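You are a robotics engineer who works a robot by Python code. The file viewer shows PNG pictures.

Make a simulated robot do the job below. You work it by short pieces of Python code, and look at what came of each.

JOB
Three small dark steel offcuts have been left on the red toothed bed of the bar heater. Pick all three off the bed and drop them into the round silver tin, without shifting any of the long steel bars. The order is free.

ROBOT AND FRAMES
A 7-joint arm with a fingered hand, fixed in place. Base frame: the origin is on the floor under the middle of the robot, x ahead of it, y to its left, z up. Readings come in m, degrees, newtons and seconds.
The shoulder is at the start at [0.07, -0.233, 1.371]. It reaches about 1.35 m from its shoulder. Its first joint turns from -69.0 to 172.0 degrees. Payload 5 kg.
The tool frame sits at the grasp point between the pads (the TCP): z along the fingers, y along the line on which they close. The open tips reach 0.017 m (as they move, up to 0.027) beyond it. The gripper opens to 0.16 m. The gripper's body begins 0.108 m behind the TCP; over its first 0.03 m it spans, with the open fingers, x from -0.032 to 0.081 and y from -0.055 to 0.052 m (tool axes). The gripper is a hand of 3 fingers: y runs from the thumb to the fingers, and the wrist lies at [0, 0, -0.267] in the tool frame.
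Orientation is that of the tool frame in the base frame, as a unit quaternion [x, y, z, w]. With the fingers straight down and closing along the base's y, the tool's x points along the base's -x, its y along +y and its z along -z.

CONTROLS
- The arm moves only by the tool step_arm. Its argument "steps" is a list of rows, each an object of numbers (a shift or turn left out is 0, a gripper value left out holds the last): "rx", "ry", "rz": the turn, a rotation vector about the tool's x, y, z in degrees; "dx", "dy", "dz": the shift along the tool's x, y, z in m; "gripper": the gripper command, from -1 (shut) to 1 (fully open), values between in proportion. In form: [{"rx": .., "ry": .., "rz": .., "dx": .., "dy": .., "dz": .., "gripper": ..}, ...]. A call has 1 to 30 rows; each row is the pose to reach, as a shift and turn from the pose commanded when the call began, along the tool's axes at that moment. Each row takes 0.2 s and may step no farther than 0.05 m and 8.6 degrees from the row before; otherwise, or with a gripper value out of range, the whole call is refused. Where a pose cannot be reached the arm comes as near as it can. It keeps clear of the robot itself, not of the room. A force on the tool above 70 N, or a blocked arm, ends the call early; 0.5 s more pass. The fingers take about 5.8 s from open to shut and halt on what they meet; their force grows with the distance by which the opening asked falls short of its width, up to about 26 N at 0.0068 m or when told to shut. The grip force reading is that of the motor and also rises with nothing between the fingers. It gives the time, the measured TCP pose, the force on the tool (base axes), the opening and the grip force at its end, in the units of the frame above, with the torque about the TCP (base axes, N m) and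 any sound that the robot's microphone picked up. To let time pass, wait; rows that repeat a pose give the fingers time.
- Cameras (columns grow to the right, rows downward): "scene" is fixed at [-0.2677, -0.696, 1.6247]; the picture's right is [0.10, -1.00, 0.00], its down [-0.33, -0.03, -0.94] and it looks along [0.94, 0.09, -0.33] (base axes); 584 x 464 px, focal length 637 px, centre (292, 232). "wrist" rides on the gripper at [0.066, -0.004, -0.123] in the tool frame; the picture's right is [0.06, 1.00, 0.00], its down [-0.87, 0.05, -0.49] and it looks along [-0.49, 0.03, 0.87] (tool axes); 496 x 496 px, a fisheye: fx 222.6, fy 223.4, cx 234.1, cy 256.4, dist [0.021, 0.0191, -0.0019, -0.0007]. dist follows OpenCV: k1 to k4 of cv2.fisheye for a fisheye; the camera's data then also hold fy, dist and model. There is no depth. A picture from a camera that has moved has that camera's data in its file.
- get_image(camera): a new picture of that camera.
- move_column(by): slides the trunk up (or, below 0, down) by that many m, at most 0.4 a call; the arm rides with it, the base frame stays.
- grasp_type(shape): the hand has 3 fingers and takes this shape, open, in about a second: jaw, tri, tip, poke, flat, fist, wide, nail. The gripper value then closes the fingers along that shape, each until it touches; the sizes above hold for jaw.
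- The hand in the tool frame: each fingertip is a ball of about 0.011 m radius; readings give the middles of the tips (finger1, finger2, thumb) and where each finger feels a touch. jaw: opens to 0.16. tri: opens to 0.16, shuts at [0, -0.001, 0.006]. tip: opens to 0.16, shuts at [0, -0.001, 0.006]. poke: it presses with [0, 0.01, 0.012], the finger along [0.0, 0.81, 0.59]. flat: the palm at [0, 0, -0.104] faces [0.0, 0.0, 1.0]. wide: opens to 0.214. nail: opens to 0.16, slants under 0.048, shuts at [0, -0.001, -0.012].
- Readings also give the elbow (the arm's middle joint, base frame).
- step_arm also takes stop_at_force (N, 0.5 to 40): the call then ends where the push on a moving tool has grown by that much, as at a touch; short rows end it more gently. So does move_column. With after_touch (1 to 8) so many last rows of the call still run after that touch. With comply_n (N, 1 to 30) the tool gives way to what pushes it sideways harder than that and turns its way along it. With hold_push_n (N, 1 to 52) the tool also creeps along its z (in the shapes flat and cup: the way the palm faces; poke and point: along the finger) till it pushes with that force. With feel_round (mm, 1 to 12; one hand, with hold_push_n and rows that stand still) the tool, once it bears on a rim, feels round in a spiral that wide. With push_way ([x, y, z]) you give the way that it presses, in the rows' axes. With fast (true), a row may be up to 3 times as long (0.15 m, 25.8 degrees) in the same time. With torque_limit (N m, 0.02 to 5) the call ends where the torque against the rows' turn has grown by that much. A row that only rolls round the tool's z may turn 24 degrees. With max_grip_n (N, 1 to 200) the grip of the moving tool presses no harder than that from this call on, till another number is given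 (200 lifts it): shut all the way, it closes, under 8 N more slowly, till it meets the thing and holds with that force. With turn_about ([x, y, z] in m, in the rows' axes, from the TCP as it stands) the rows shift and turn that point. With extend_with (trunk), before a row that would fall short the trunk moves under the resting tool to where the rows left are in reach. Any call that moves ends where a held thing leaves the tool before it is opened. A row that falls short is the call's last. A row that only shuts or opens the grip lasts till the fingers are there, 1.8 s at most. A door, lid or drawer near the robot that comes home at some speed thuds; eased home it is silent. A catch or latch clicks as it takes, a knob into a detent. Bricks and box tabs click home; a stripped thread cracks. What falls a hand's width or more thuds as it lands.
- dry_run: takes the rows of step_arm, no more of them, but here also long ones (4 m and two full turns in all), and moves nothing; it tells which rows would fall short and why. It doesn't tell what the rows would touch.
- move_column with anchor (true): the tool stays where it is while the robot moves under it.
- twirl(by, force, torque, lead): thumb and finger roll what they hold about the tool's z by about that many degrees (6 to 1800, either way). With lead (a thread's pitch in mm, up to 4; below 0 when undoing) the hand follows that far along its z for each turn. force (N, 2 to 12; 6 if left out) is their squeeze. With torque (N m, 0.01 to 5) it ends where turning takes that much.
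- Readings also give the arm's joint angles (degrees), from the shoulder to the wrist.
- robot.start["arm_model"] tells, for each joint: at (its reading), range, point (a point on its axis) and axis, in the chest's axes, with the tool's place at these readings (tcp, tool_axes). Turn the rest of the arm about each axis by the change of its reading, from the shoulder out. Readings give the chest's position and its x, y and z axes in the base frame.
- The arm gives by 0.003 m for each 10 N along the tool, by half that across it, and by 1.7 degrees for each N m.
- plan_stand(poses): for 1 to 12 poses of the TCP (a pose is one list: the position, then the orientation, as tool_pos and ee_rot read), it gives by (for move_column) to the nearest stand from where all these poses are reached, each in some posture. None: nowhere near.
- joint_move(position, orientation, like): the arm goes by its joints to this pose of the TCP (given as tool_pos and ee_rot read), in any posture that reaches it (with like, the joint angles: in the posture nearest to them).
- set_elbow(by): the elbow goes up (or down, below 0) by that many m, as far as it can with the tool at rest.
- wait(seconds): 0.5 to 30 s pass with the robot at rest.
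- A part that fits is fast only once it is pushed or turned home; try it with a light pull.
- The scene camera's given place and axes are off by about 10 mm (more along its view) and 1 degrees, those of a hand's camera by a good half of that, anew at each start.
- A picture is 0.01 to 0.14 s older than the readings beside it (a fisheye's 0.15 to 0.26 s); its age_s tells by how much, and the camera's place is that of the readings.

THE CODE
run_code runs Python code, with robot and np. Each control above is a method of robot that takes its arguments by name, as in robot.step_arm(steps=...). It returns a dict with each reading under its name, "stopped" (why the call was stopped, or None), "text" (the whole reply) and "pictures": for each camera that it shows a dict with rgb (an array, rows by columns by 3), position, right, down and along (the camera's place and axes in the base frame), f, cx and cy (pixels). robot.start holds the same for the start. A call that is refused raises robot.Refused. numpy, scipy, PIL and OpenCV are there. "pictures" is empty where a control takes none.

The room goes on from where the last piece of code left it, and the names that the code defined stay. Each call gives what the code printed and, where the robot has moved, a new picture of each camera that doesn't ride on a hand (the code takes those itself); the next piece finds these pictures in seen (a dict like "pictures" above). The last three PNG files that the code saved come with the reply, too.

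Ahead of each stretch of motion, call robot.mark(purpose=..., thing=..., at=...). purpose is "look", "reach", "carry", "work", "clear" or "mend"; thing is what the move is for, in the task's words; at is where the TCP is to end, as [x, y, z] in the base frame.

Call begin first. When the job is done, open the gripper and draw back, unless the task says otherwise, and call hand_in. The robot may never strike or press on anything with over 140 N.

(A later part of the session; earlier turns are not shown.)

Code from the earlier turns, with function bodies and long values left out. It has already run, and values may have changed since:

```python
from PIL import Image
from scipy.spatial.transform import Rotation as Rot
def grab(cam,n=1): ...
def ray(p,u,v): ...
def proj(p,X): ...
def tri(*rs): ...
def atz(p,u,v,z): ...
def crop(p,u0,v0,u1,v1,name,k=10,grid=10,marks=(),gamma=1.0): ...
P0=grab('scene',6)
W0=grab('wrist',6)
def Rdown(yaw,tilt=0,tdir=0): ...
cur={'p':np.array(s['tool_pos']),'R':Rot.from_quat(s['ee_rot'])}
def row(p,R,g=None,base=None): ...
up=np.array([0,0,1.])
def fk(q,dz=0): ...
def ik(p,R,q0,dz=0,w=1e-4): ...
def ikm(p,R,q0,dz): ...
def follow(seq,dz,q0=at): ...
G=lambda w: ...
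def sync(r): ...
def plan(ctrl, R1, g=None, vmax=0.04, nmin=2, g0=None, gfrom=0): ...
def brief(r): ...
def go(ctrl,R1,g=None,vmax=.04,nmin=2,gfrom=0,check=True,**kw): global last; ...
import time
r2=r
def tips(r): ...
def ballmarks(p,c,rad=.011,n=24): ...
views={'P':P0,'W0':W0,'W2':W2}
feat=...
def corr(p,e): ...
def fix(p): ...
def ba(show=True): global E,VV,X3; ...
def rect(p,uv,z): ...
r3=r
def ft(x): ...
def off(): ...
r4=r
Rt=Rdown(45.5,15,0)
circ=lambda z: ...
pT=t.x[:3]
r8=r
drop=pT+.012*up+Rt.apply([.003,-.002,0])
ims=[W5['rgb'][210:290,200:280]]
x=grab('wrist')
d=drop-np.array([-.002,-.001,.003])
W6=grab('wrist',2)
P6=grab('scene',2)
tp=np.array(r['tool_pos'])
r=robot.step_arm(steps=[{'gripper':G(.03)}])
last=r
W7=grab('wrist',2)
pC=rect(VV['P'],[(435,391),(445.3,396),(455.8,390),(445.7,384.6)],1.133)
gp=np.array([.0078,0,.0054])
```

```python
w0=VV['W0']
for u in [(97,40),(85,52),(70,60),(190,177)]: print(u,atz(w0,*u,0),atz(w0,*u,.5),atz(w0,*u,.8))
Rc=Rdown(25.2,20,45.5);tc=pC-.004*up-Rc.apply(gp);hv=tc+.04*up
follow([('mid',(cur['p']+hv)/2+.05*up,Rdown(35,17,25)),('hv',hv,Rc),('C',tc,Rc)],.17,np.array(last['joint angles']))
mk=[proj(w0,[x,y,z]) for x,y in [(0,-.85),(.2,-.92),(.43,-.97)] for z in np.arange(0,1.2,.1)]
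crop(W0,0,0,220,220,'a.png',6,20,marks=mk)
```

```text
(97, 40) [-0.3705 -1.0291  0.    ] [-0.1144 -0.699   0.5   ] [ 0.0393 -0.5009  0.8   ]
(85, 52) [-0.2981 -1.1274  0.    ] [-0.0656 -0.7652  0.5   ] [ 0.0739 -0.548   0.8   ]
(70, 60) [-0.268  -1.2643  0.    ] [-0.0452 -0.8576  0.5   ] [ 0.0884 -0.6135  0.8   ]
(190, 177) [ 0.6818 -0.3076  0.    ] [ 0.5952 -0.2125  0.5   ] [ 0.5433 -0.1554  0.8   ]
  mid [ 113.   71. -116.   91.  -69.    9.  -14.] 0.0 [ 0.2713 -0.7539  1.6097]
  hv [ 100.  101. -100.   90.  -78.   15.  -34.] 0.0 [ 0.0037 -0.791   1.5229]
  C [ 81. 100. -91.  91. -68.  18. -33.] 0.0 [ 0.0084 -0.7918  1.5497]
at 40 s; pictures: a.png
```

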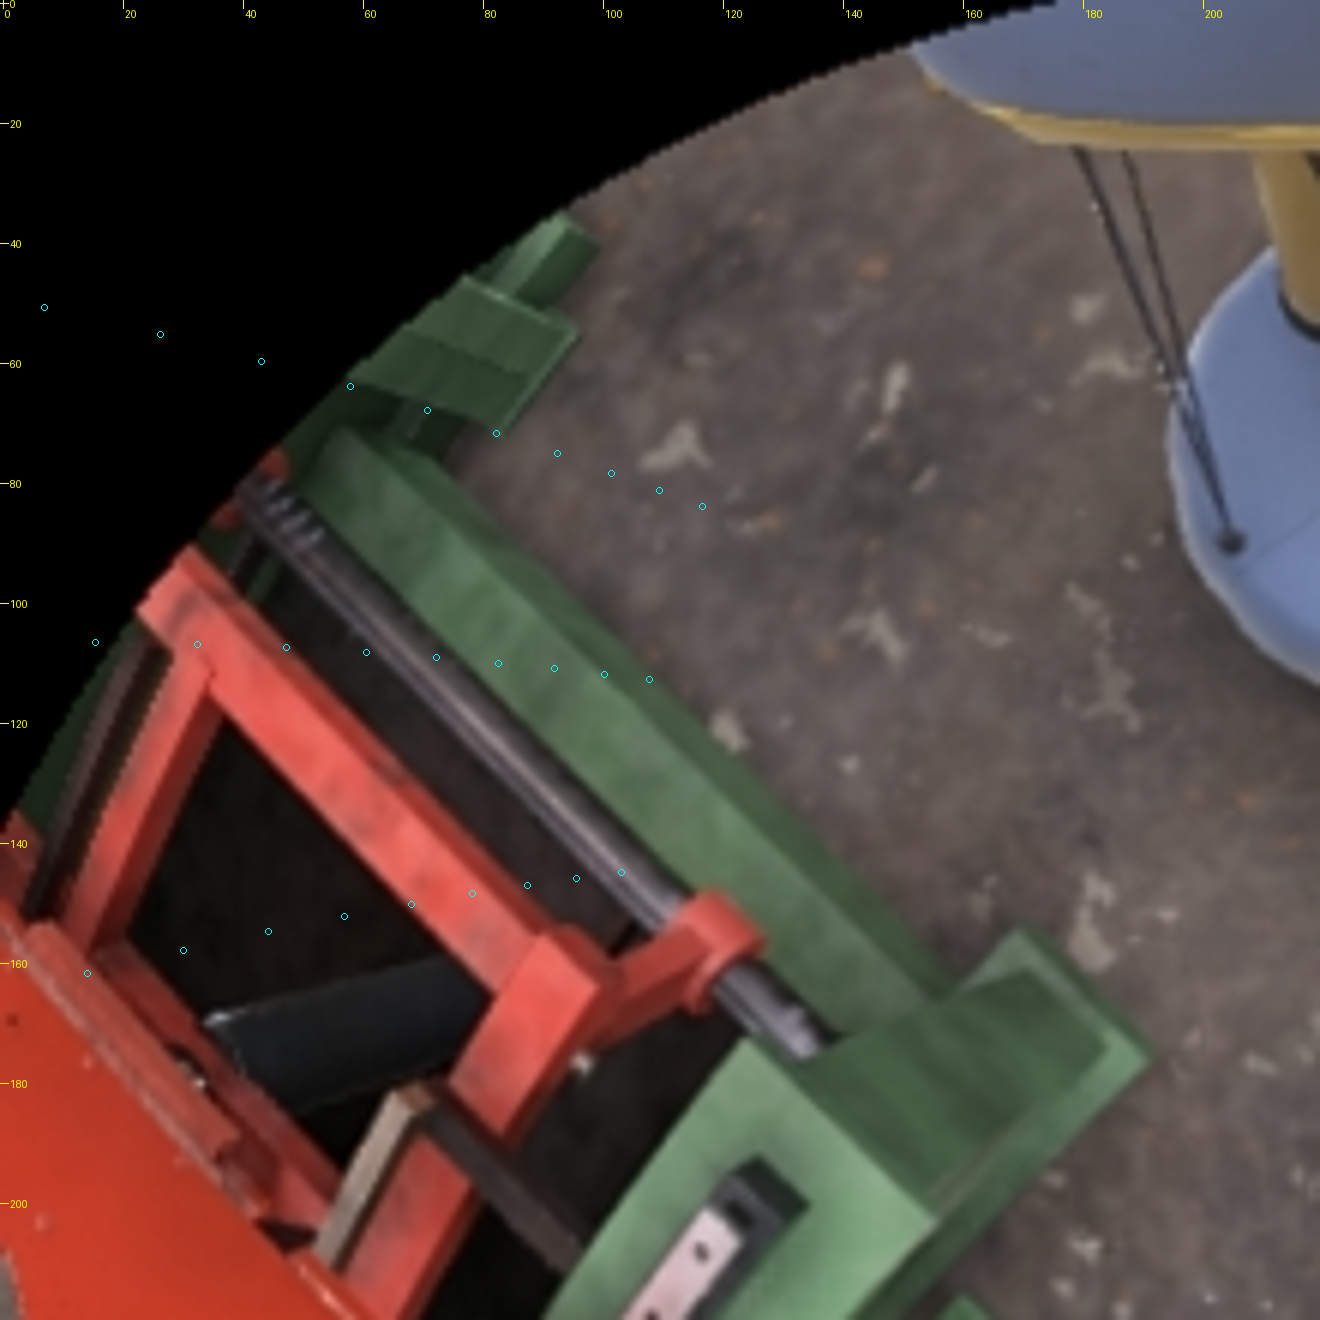

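```python
robot.mark(purpose='reach',thing='third steel offcut',at=[float(x) for x in tc])
d=hv-np.array([0,0,.003])
r=go([cur['p']+.1*up,d+np.array([.05,.05,.06]),d],Rc,G(.04),vmax=.04,gfrom=.25)
print(r['elbow'],r['chest position'])
time.sleep(.4)
W10=grab('wrist',4);r10=r;crop(W10,0,0,496,496,'a.png',3,50,marks=[proj(fix(W10),x) for x in list(X3.values())+[pC]])
crop(W10,170,130,320,300,'b.png',8)
```

```text
stopped None
time 45.5
tool_pos [0.496, -0.8395, 1.1761]
ee_rot [-0.213, 0.961, 0.093, 0.147]
wrist_force [0.2, 0.2, 0.4]
width 0.0395
grasp_force 0.1
fingertips [[0.0148, 0.03, 0.0063], [-0.0151, 0.0301, 0.0058], [-0.0006, -0.0324, 0.0063]]
joint angles [98.4, 101.6, -97.9, 92.7, -78.1, 14.1, -32.5]
joints allow a turn about the tool's z of [200.0, -140.0]
err [-0.0014 -0.0004  0.0025] [-0.0844 -0.1467 -0.2344]
[-0.0065, -0.7918, 1.5248] [0.0022, -0.0118, 1.5404]
at 46 s; pictures: scene, a.png, b.png
```

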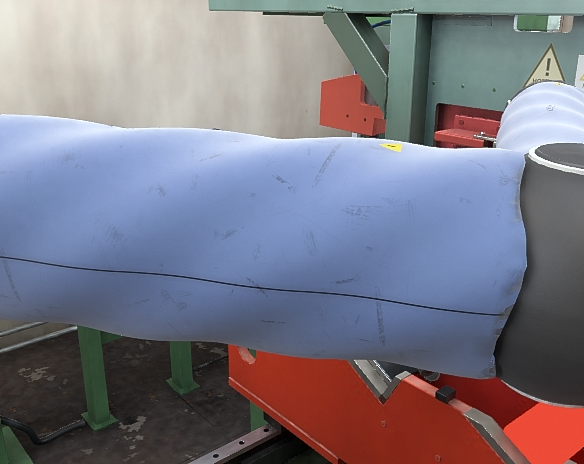

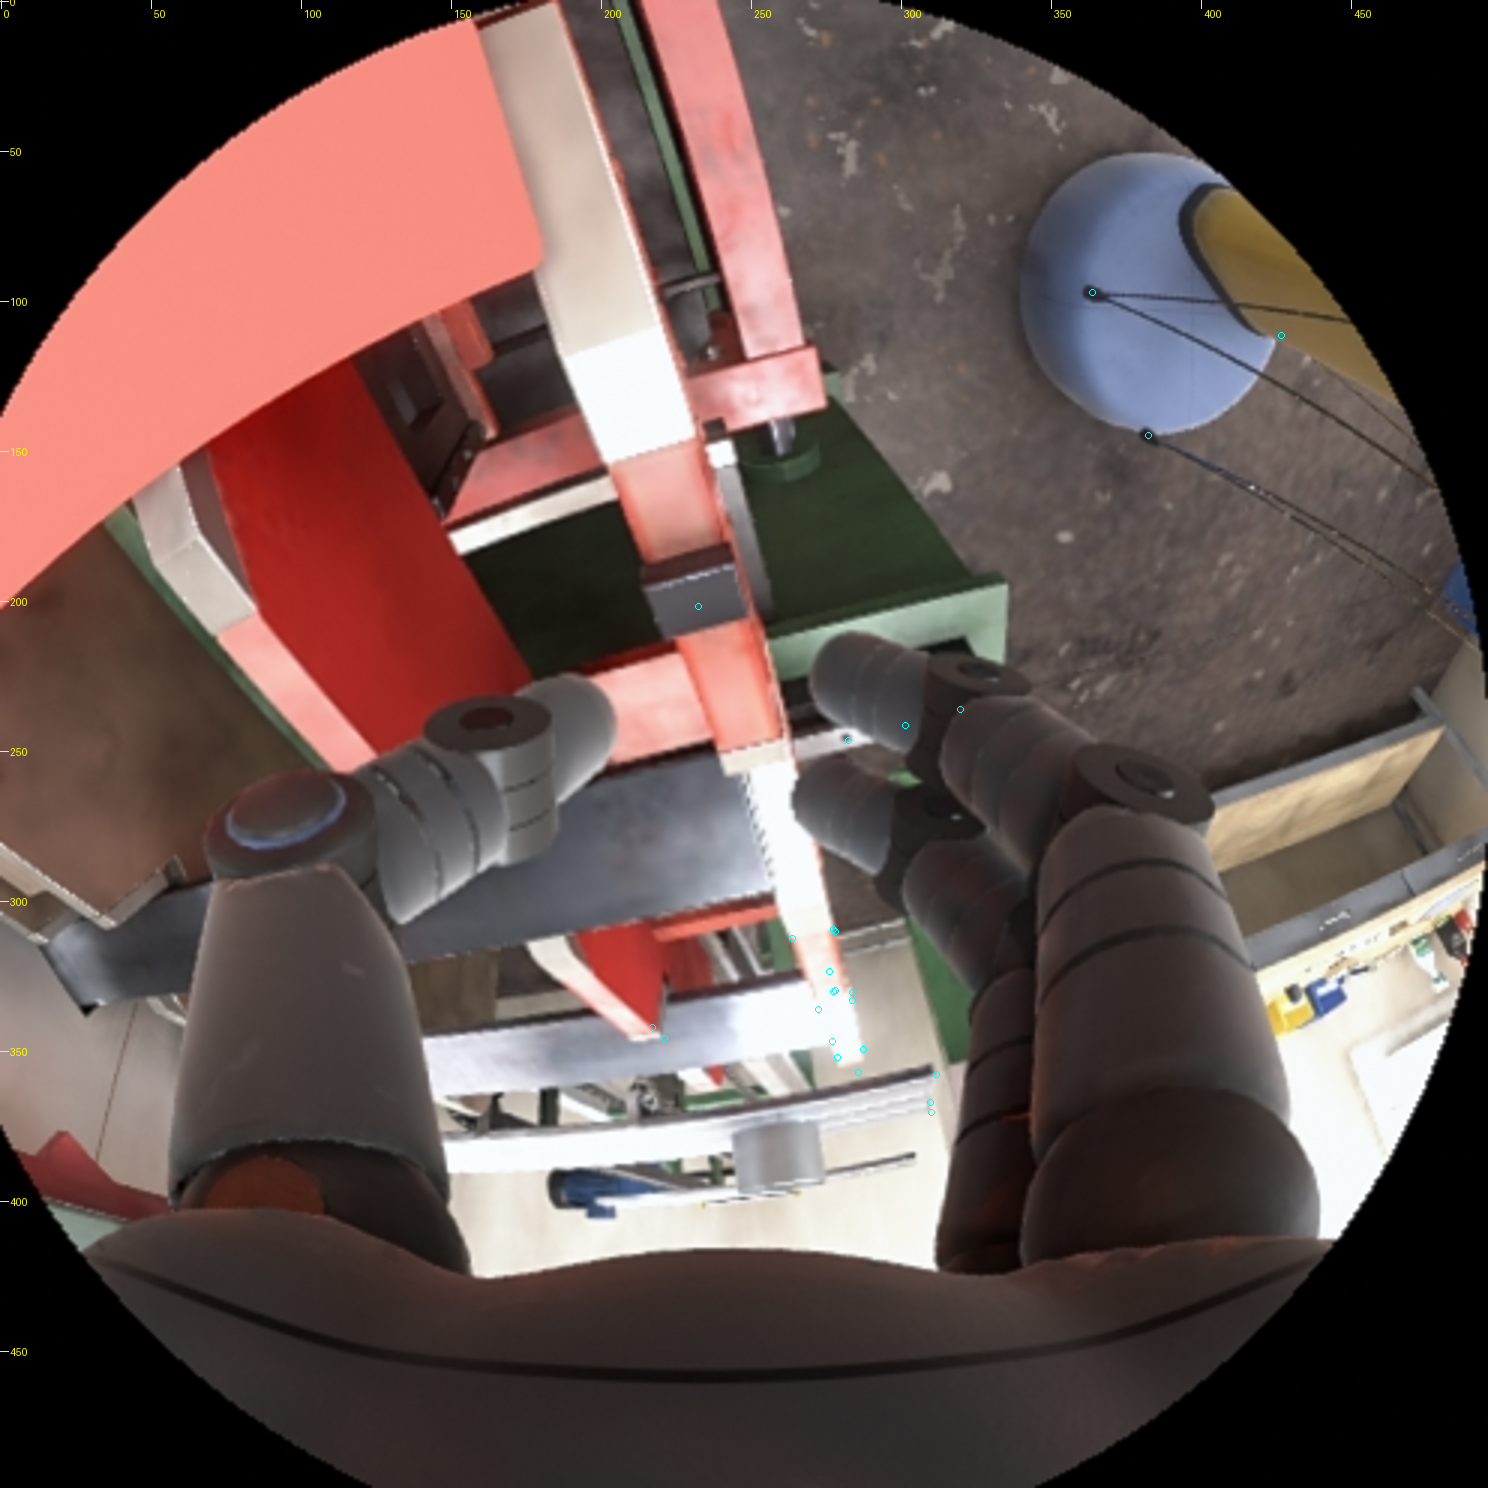

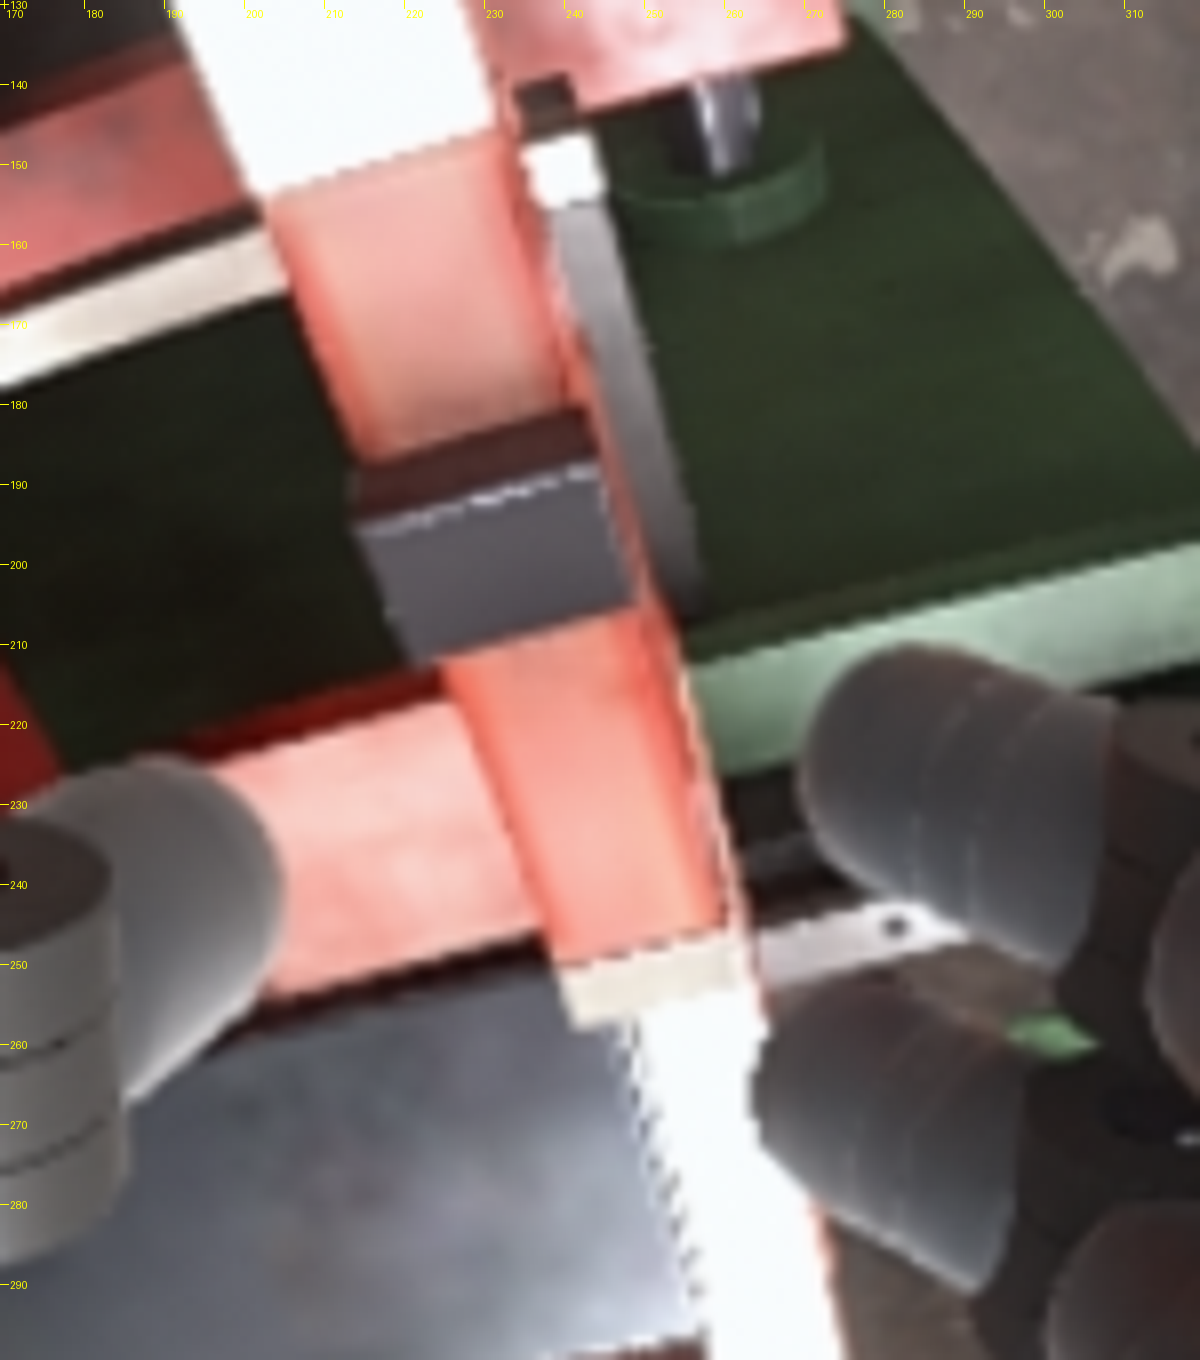

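```python
views['W10']=W10
for n,u in {'k1':(363.2,97.1),'k2':(382,144.7),'h1':(281.6,245.2)}.items(): feat[n]['W10']=u
cc=[(213.3,195.3),(244.7,187.2),(249,205.3),(220.5,213.3)]
feat['C']={'W10':(232,200.6),'P':(445.5,390.3)}
feat['go']={'W10':(231.7,145.3),'P':(463,413.6)};feat['gi']={'W10':(201.5,155),'P':(472.3,406.7)}
feat['ho']={'W10':(263,251.5),'P':(394.3,376.5)};feat['hi']={'W10':(241.3,258.3),'P':(405.5,370.5)}
ba(show=['A','B','C','go','gi','fo','fi','ho','hi'])
pC=rect(VV['W10'],cc,X3['C'][2])
print([atz(VV['W10'],*u,X3['C'][2]-.0108) for u in [(213,188.3),(242.5,180.3)]],[atz(VV['W10'],*u,X3['C'][2]) for u in cc[:2]])
crop(P0,380,360,480,425,'a.png',14,5,gamma=.8,marks=[feat[n]['P'] for n in ('C','go','gi','ho','hi')])
# camera place in the tool frame, from all views
for k,rr in (('W2',r2),('W3',r3),('W4',r4),('W8',r8),('W10',r10)): print(k,Rot.from_quat(rr['ee_rot']).inv().apply(VV[k]['position']-rr['tool_pos']))
```

```text
E [ 0.0062 -0.0018 -0.0167 -0.0057 -0.0015 -0.0007 -0.0018  0.0022 -0.0008 -0.0045 -0.0014 -0.0031] cost 29.923827423011517
A [ 0.8392 -0.4861  1.1314] [0.0006 0.0006 0.0014] [0.3, 0.7, 0.2, 0.2]
B [ 0.6847 -0.6409  1.132 ] [0.0009 0.0008 0.0015] [0.0, 0.0]
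fo [ 0.6374 -0.6784  1.1211] [0.0008 0.0008 0.0014] [0.1, 0.3]
fi [ 0.6529 -0.6934  1.1207] [0.0008 0.0008 0.0015] [0.1, 0.2]
C [ 0.4915 -0.8408  1.1323] [0.0014 0.0011 0.002 ] [0.0, 0.1]
go [ 0.4564 -0.8597  1.1209] [0.0011 0.001  0.002 ] [0.2, 0.4]
gi [ 0.4722 -0.8752  1.1213] [0.0013 0.0009 0.0022] [0.1, 0.2]
ho [ 0.5409 -0.7743  1.1187] [0.0016 0.0012 0.0017] [0.2, 0.3]
hi [ 0.5576 -0.7914  1.1203] [0.0018 0.0012 0.0018] [0.1, 0.1]
[array([-0.6,  0.6]), array([ 0.3, -0.4]), array([-0.7, -0.4]), array([ 0.4, -0.8]), array([0.1, 0.1]), array([0.2, 0.6]), array([ 1.5, -1.4]), array([-0.2,  0.9]), array([0.3, 0.6]), array([0. , 0.5])]
centre [ 0.4914 -0.841   1.1323] sides [0.0238 0.0171 0.0232 0.0179] az [ 133.1   42.7  -44.8 -135.4]
[array([ 0.4937, -0.8555,  1.1215]), array([ 0.4774, -0.8384,  1.1215])] [array([ 0.4932, -0.8557,  1.1323]), array([ 0.477 , -0.8384,  1.1323])]
W2 [ 0.0651 -0.0046 -0.1246]
W3 [ 0.0654 -0.0071 -0.1251]
W4 [ 0.0642 -0.006  -0.125 ]
W8 [ 0.0654 -0.0039 -0.1238]
W10 [ 0.0639 -0.0056 -0.1242]
at 46 s; pictures: a.png
```

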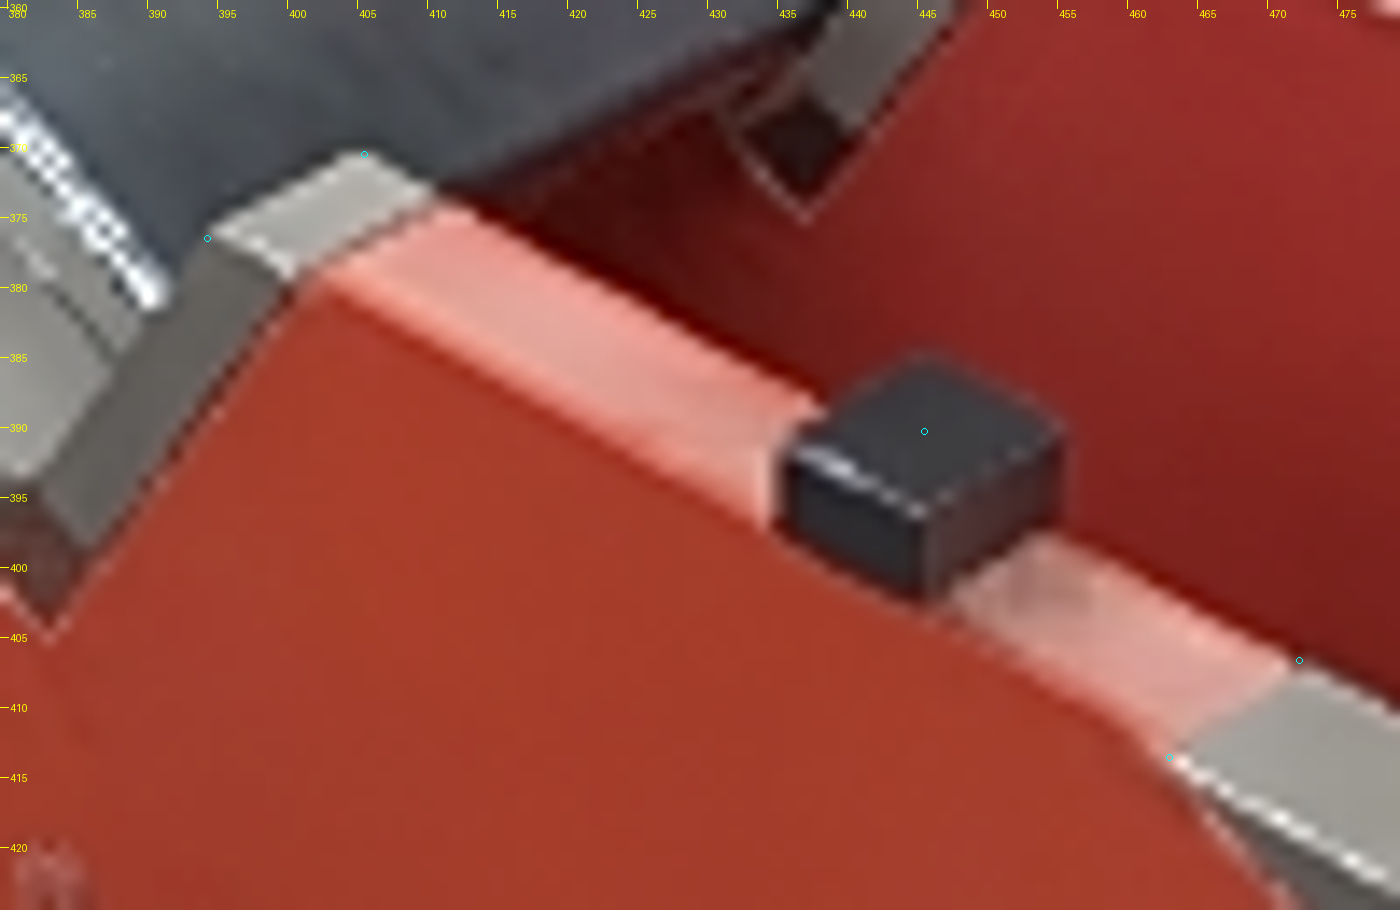

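```python
camoff=np.array([.0648,-.0054,-.1245])
tnow=VV['W10']['position']-Rot.from_quat(r10['ee_rot']).apply(camoff)
Rc=Rdown(24.3,20,44.6);tc=pC-.0045*up-Rc.apply(gp);print(tc,tnow)
r=go([cur['p']+tc-tnow],Rc,vmax=.012,stop_at_force=6)
time.sleep(.4)
W11=grab('wrist',4);r11=r;P11=grab('scene',3)
w=fix(W11);Rm=Rot.from_quat(r['ee_rot']);t0=w['position']-Rm.apply(camoff)
want=t0+Rm.apply(gp)+.0045*up;print(want,pC,proj(w,want))
mk=[proj(w,want)]+ballmarks(w,t0+Rm.apply([0,-.0212,.005]),.011)+ballmarks(w,t0+Rm.apply([.015,.0193,.0058]),.0095)
crop(W11,170,160,320,300,'b.png',9,marks=mk)
crop(P11,400,350,490,425,'c.png',13,gamma=.7)
```

```text
[ 0.4969 -0.8394  1.1354] [ 0.4969 -0.8393  1.1761]
stopped None
time 47.7
tool_pos [0.4971, -0.8355, 1.137]
ee_rot [-0.209, 0.962, 0.094, 0.146]
wrist_force [-0.6, 0.0, 0.3]
width 0.0395
grasp_force 0.0
fingertips [[0.0148, 0.03, 0.0063], [-0.0151, 0.0301, 0.0058], [-0.0006, -0.0324, 0.0063]]
joint angles [91.9, 101.3, -98.2, 92.8, -71.3, 14.9, -31.5]
joints allow a turn about the tool's z of [200.0, -140.0]
err [-0.0003  0.0037  0.0041] [0.0575 0.0477 0.2278]
[ 0.4902 -0.8395  1.1335] [ 0.4914 -0.841   1.1323] [238.3637 237.6824]
at 48 s; pictures: scene, b.png, c.png
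```

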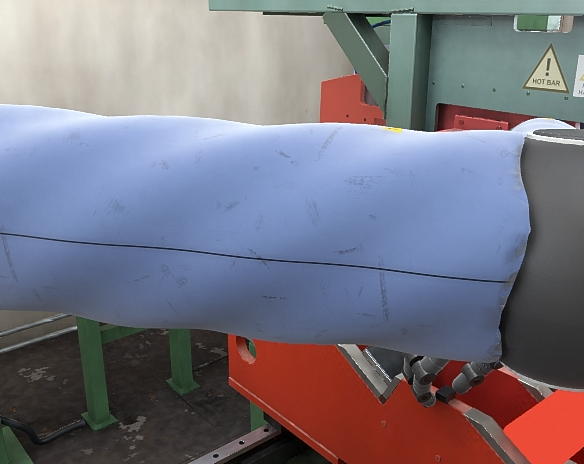

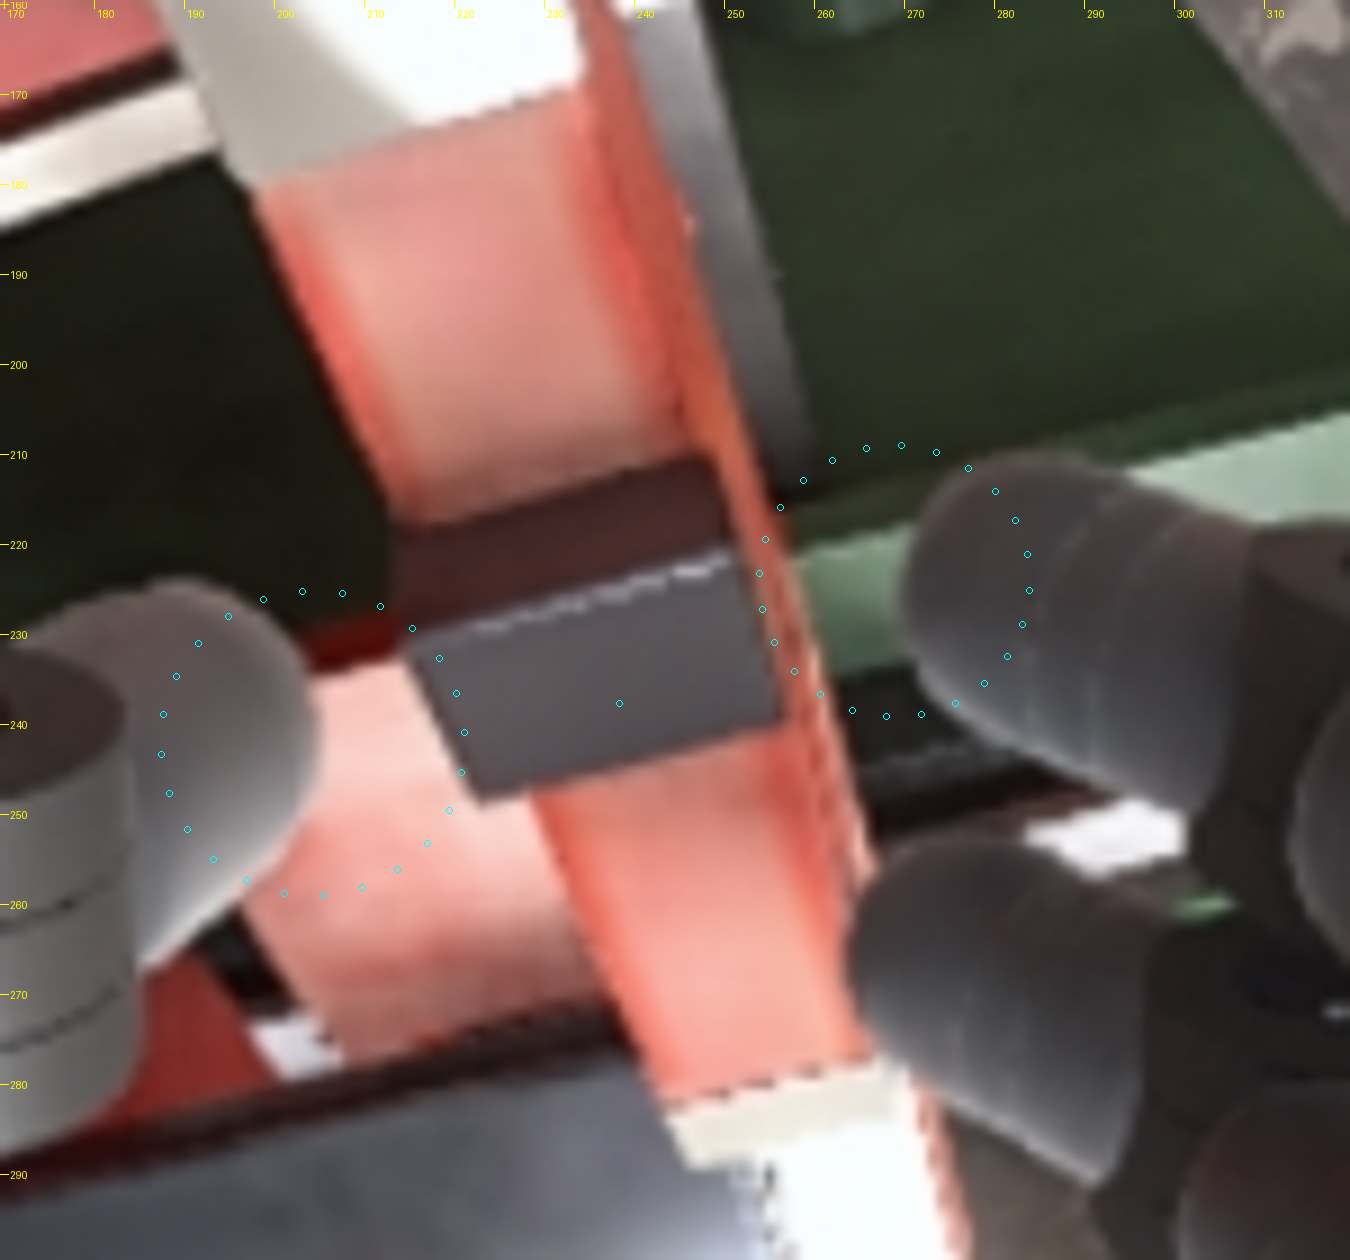

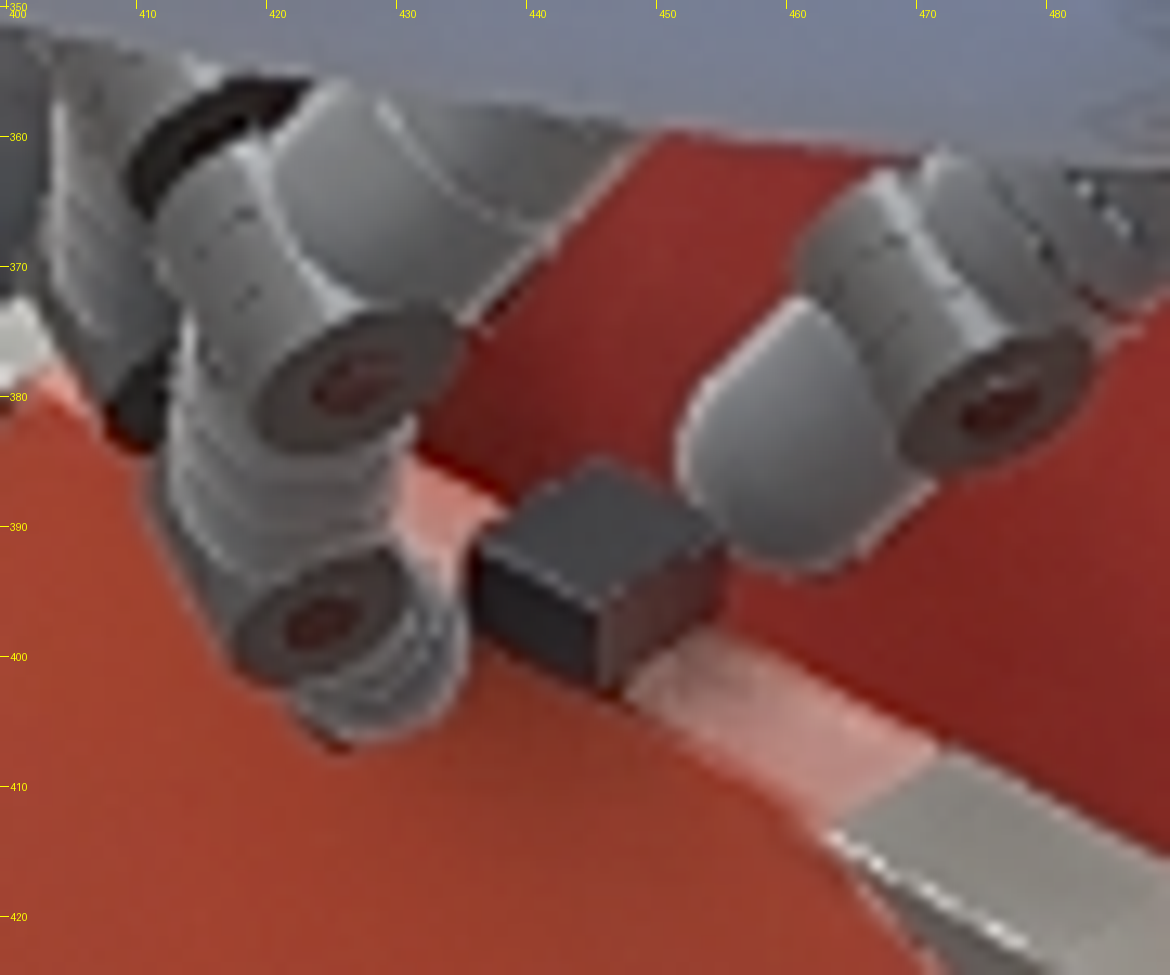

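```python
p1=cur['p']+np.array([.0008,-.0014,-.0018])
rows=[row(p1,Rc,-1)]*6
r=robot.step_arm(steps=rows,max_grip_n=9);last=r;cur['p']=p1;brief(r)
time.sleep(.4)
W12=grab('wrist',2);P12=grab('scene',2)
crop(W12,170,160,320,300,'b.png',8)
crop(P12,400,350,490,425,'c.png',12,gamma=.7)
```

```text
stopped None
time 49.3
tool_pos [0.4974, -0.8399, 1.1329]
ee_rot [-0.209, 0.962, 0.094, 0.146]
wrist_force [-0.2, 0.4, 0.9]
width 0.0126
grasp_force 3.6
fingertips [[0.0146, 0.0238, 0.0067], [-0.0152, 0.0101, 0.0076], [0.0004, -0.0204, 0.0043]]
joint angles [91.7, 101.2, -98.3, 92.5, -71.0, 15.0, -31.7]
mean force [-0.01, -0.2, 0.22]
touch [None, [-0.0091, 0.0068, 0.0187], [0.0039, -0.0087, 0.0053]]
joints allow a turn about the tool's z of [200.0, -140.0]
at 49 s; pictures: scene, b.png, c.png
```

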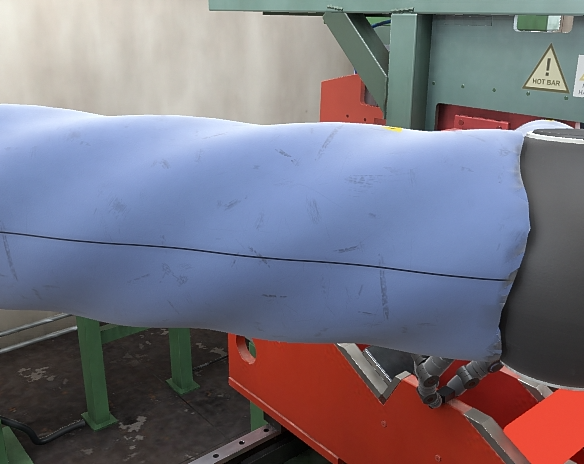

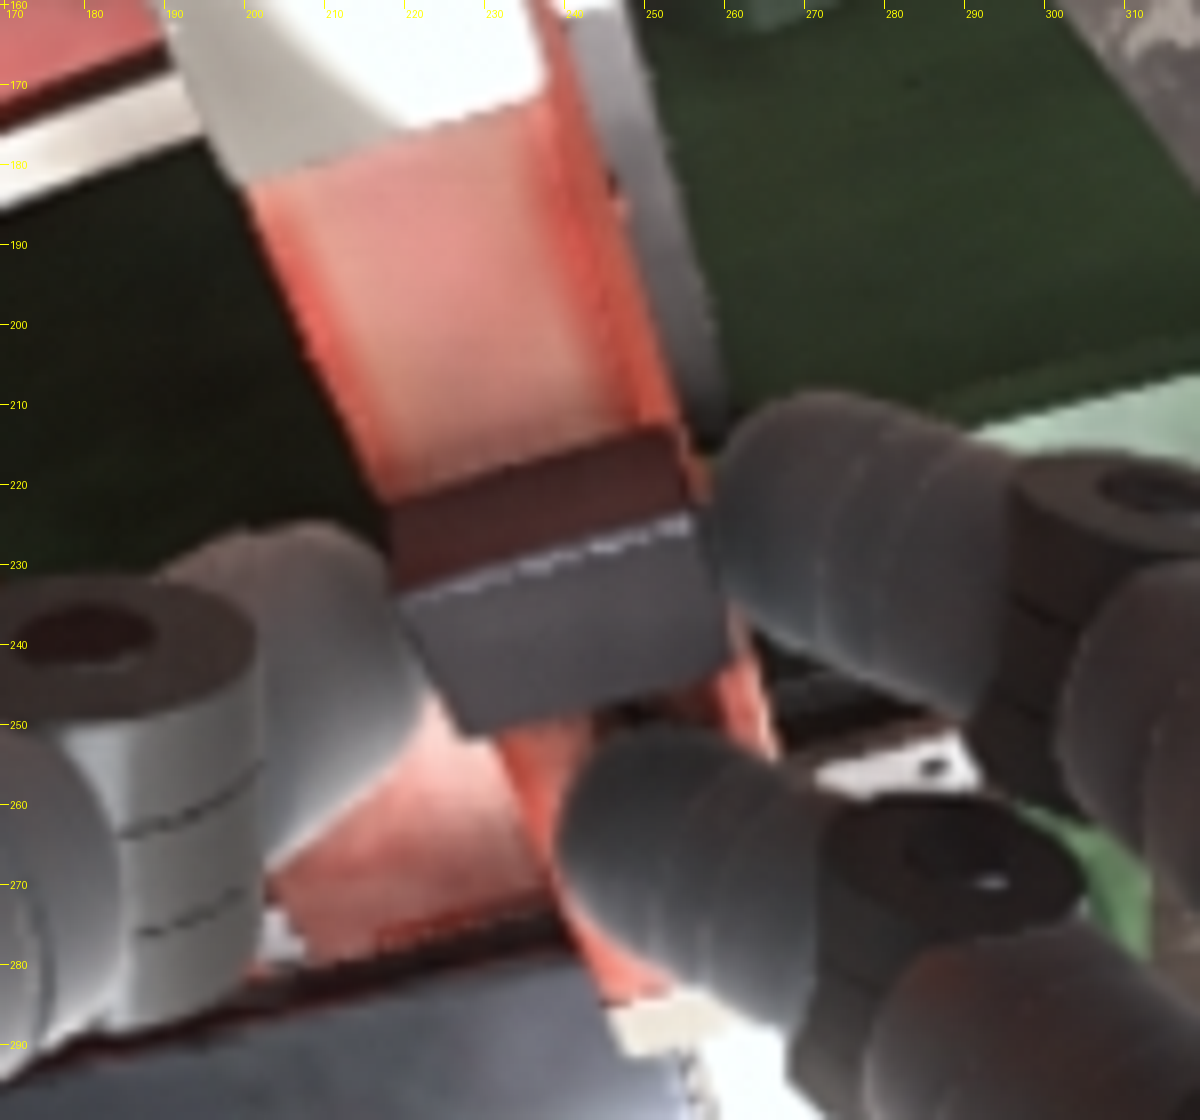

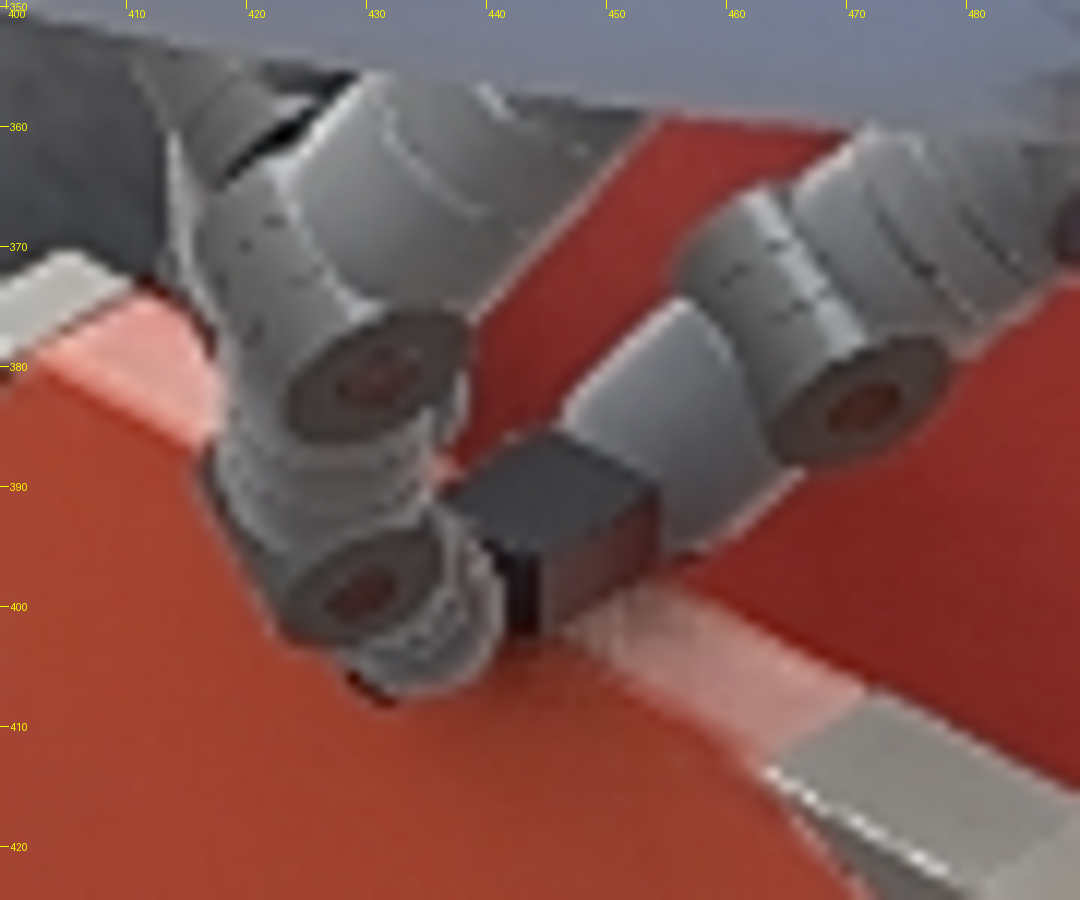

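```python
r=robot.wait(seconds=1.0);last=r;brief(r)
W12=grab('wrist',2);P12=grab('scene',2)
crop(W12,170,160,320,300,'b.png',8)
crop(P12,400,350,490,425,'c.png',12,gamma=.7)
```

```text
stopped None
time 50.3
tool_pos [0.4974, -0.8398, 1.1328]
ee_rot [-0.209, 0.962, 0.094, 0.146]
wrist_force [-0.7, -0.4, -0.3]
width 0.0133
grasp_force 5.8
fingertips [[0.0146, 0.0238, 0.0067], [-0.015, 0.0069, 0.0044], [0.0004, -0.017, 0.0043]]
joint angles [91.7, 101.2, -98.3, 92.5, -71.0, 15.0, -31.7]
mean force [-0.14, 0.16, 0.0]
touch [[0.0128, 0.015, 0.0064], None, [0.0042, -0.0081, 0.0049]]
at 50 s; pictures: scene, b.png, c.png
```

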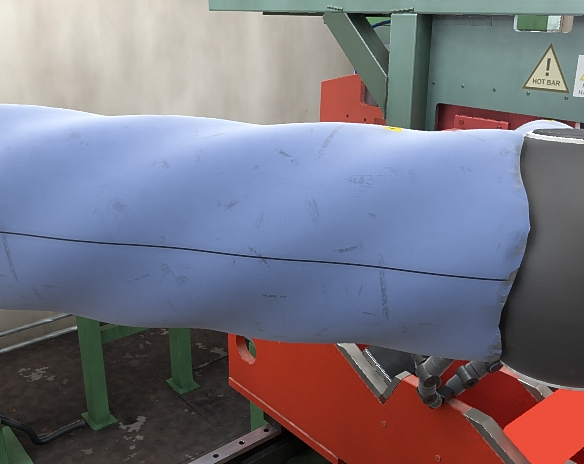

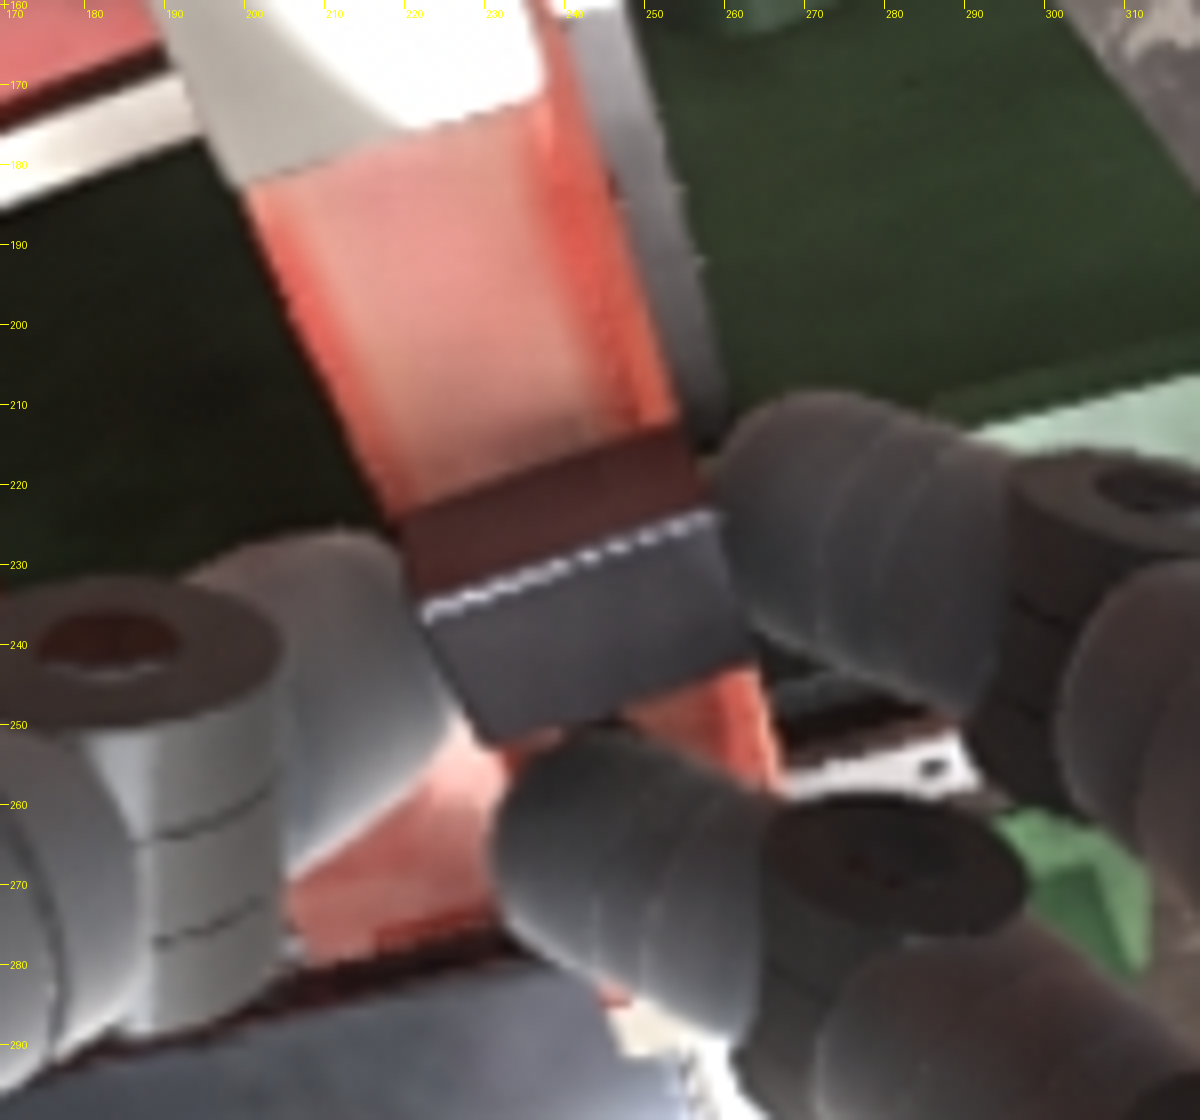

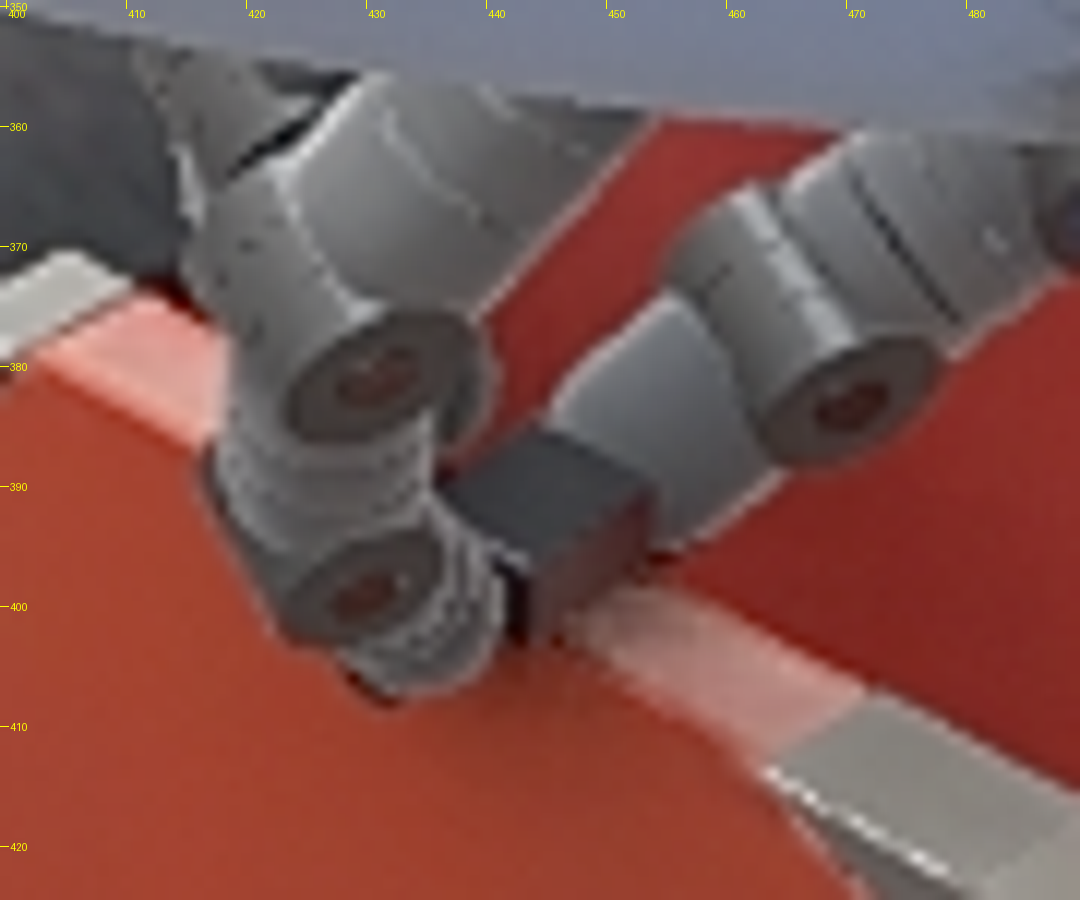

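```python
Rt2=Rdown(35,17,20)
gp2=np.array([.0083,.0035,.0056])
drop=np.r_[pT[:2]+np.array([.001,-.001]),pT[2]+.014];print(drop,drop+Rt2.apply(gp2))
robot.mark(purpose='carry',thing='third steel offcut',at=[float(x) for x in drop])
r=go([cur['p']+.01*up],Rc,vmax=.005)
time.sleep(.5)
W13=grab('wrist',2);P13=grab('scene',2)
time.sleep(.6);x=grab('wrist')
Image.fromarray(np.hstack([q['rgb'][200:290,200:290] for q in (W12,W13,x)])).resize((1620,540),Image.BICUBIC).save('b.png')
crop(P13,400,350,490,425,'c.png',12,gamma=.7)
```

```text
[ 1.0742 -0.4116  1.2156] [ 1.0673 -0.4128  1.2077]
stopped None
time 51.4
tool_pos [0.4961, -0.8386, 1.1445]
ee_rot [-0.209, 0.962, 0.094, 0.147]
wrist_force [-0.6, -0.2, -0.3]
width 0.0116
grasp_force 7.8
fingertips [[0.0151, 0.0216, 0.006], [-0.0151, 0.0054, 0.0052], [0.0004, -0.017, 0.0043]]
joint angles [91.8, 101.3, -97.1, 92.7, -72.3, 15.0, -31.6]
touch [[0.0123, 0.0154, 0.0059], None, [0.0038, -0.0081, 0.0051]]
joints allow a turn about the tool's z of [200.0, -140.0]
err [-0.0021  0.002   0.0034] [ 0.0813 -0.0627  0.2171]
at 51 s; pictures: scene, b.png, c.png
```

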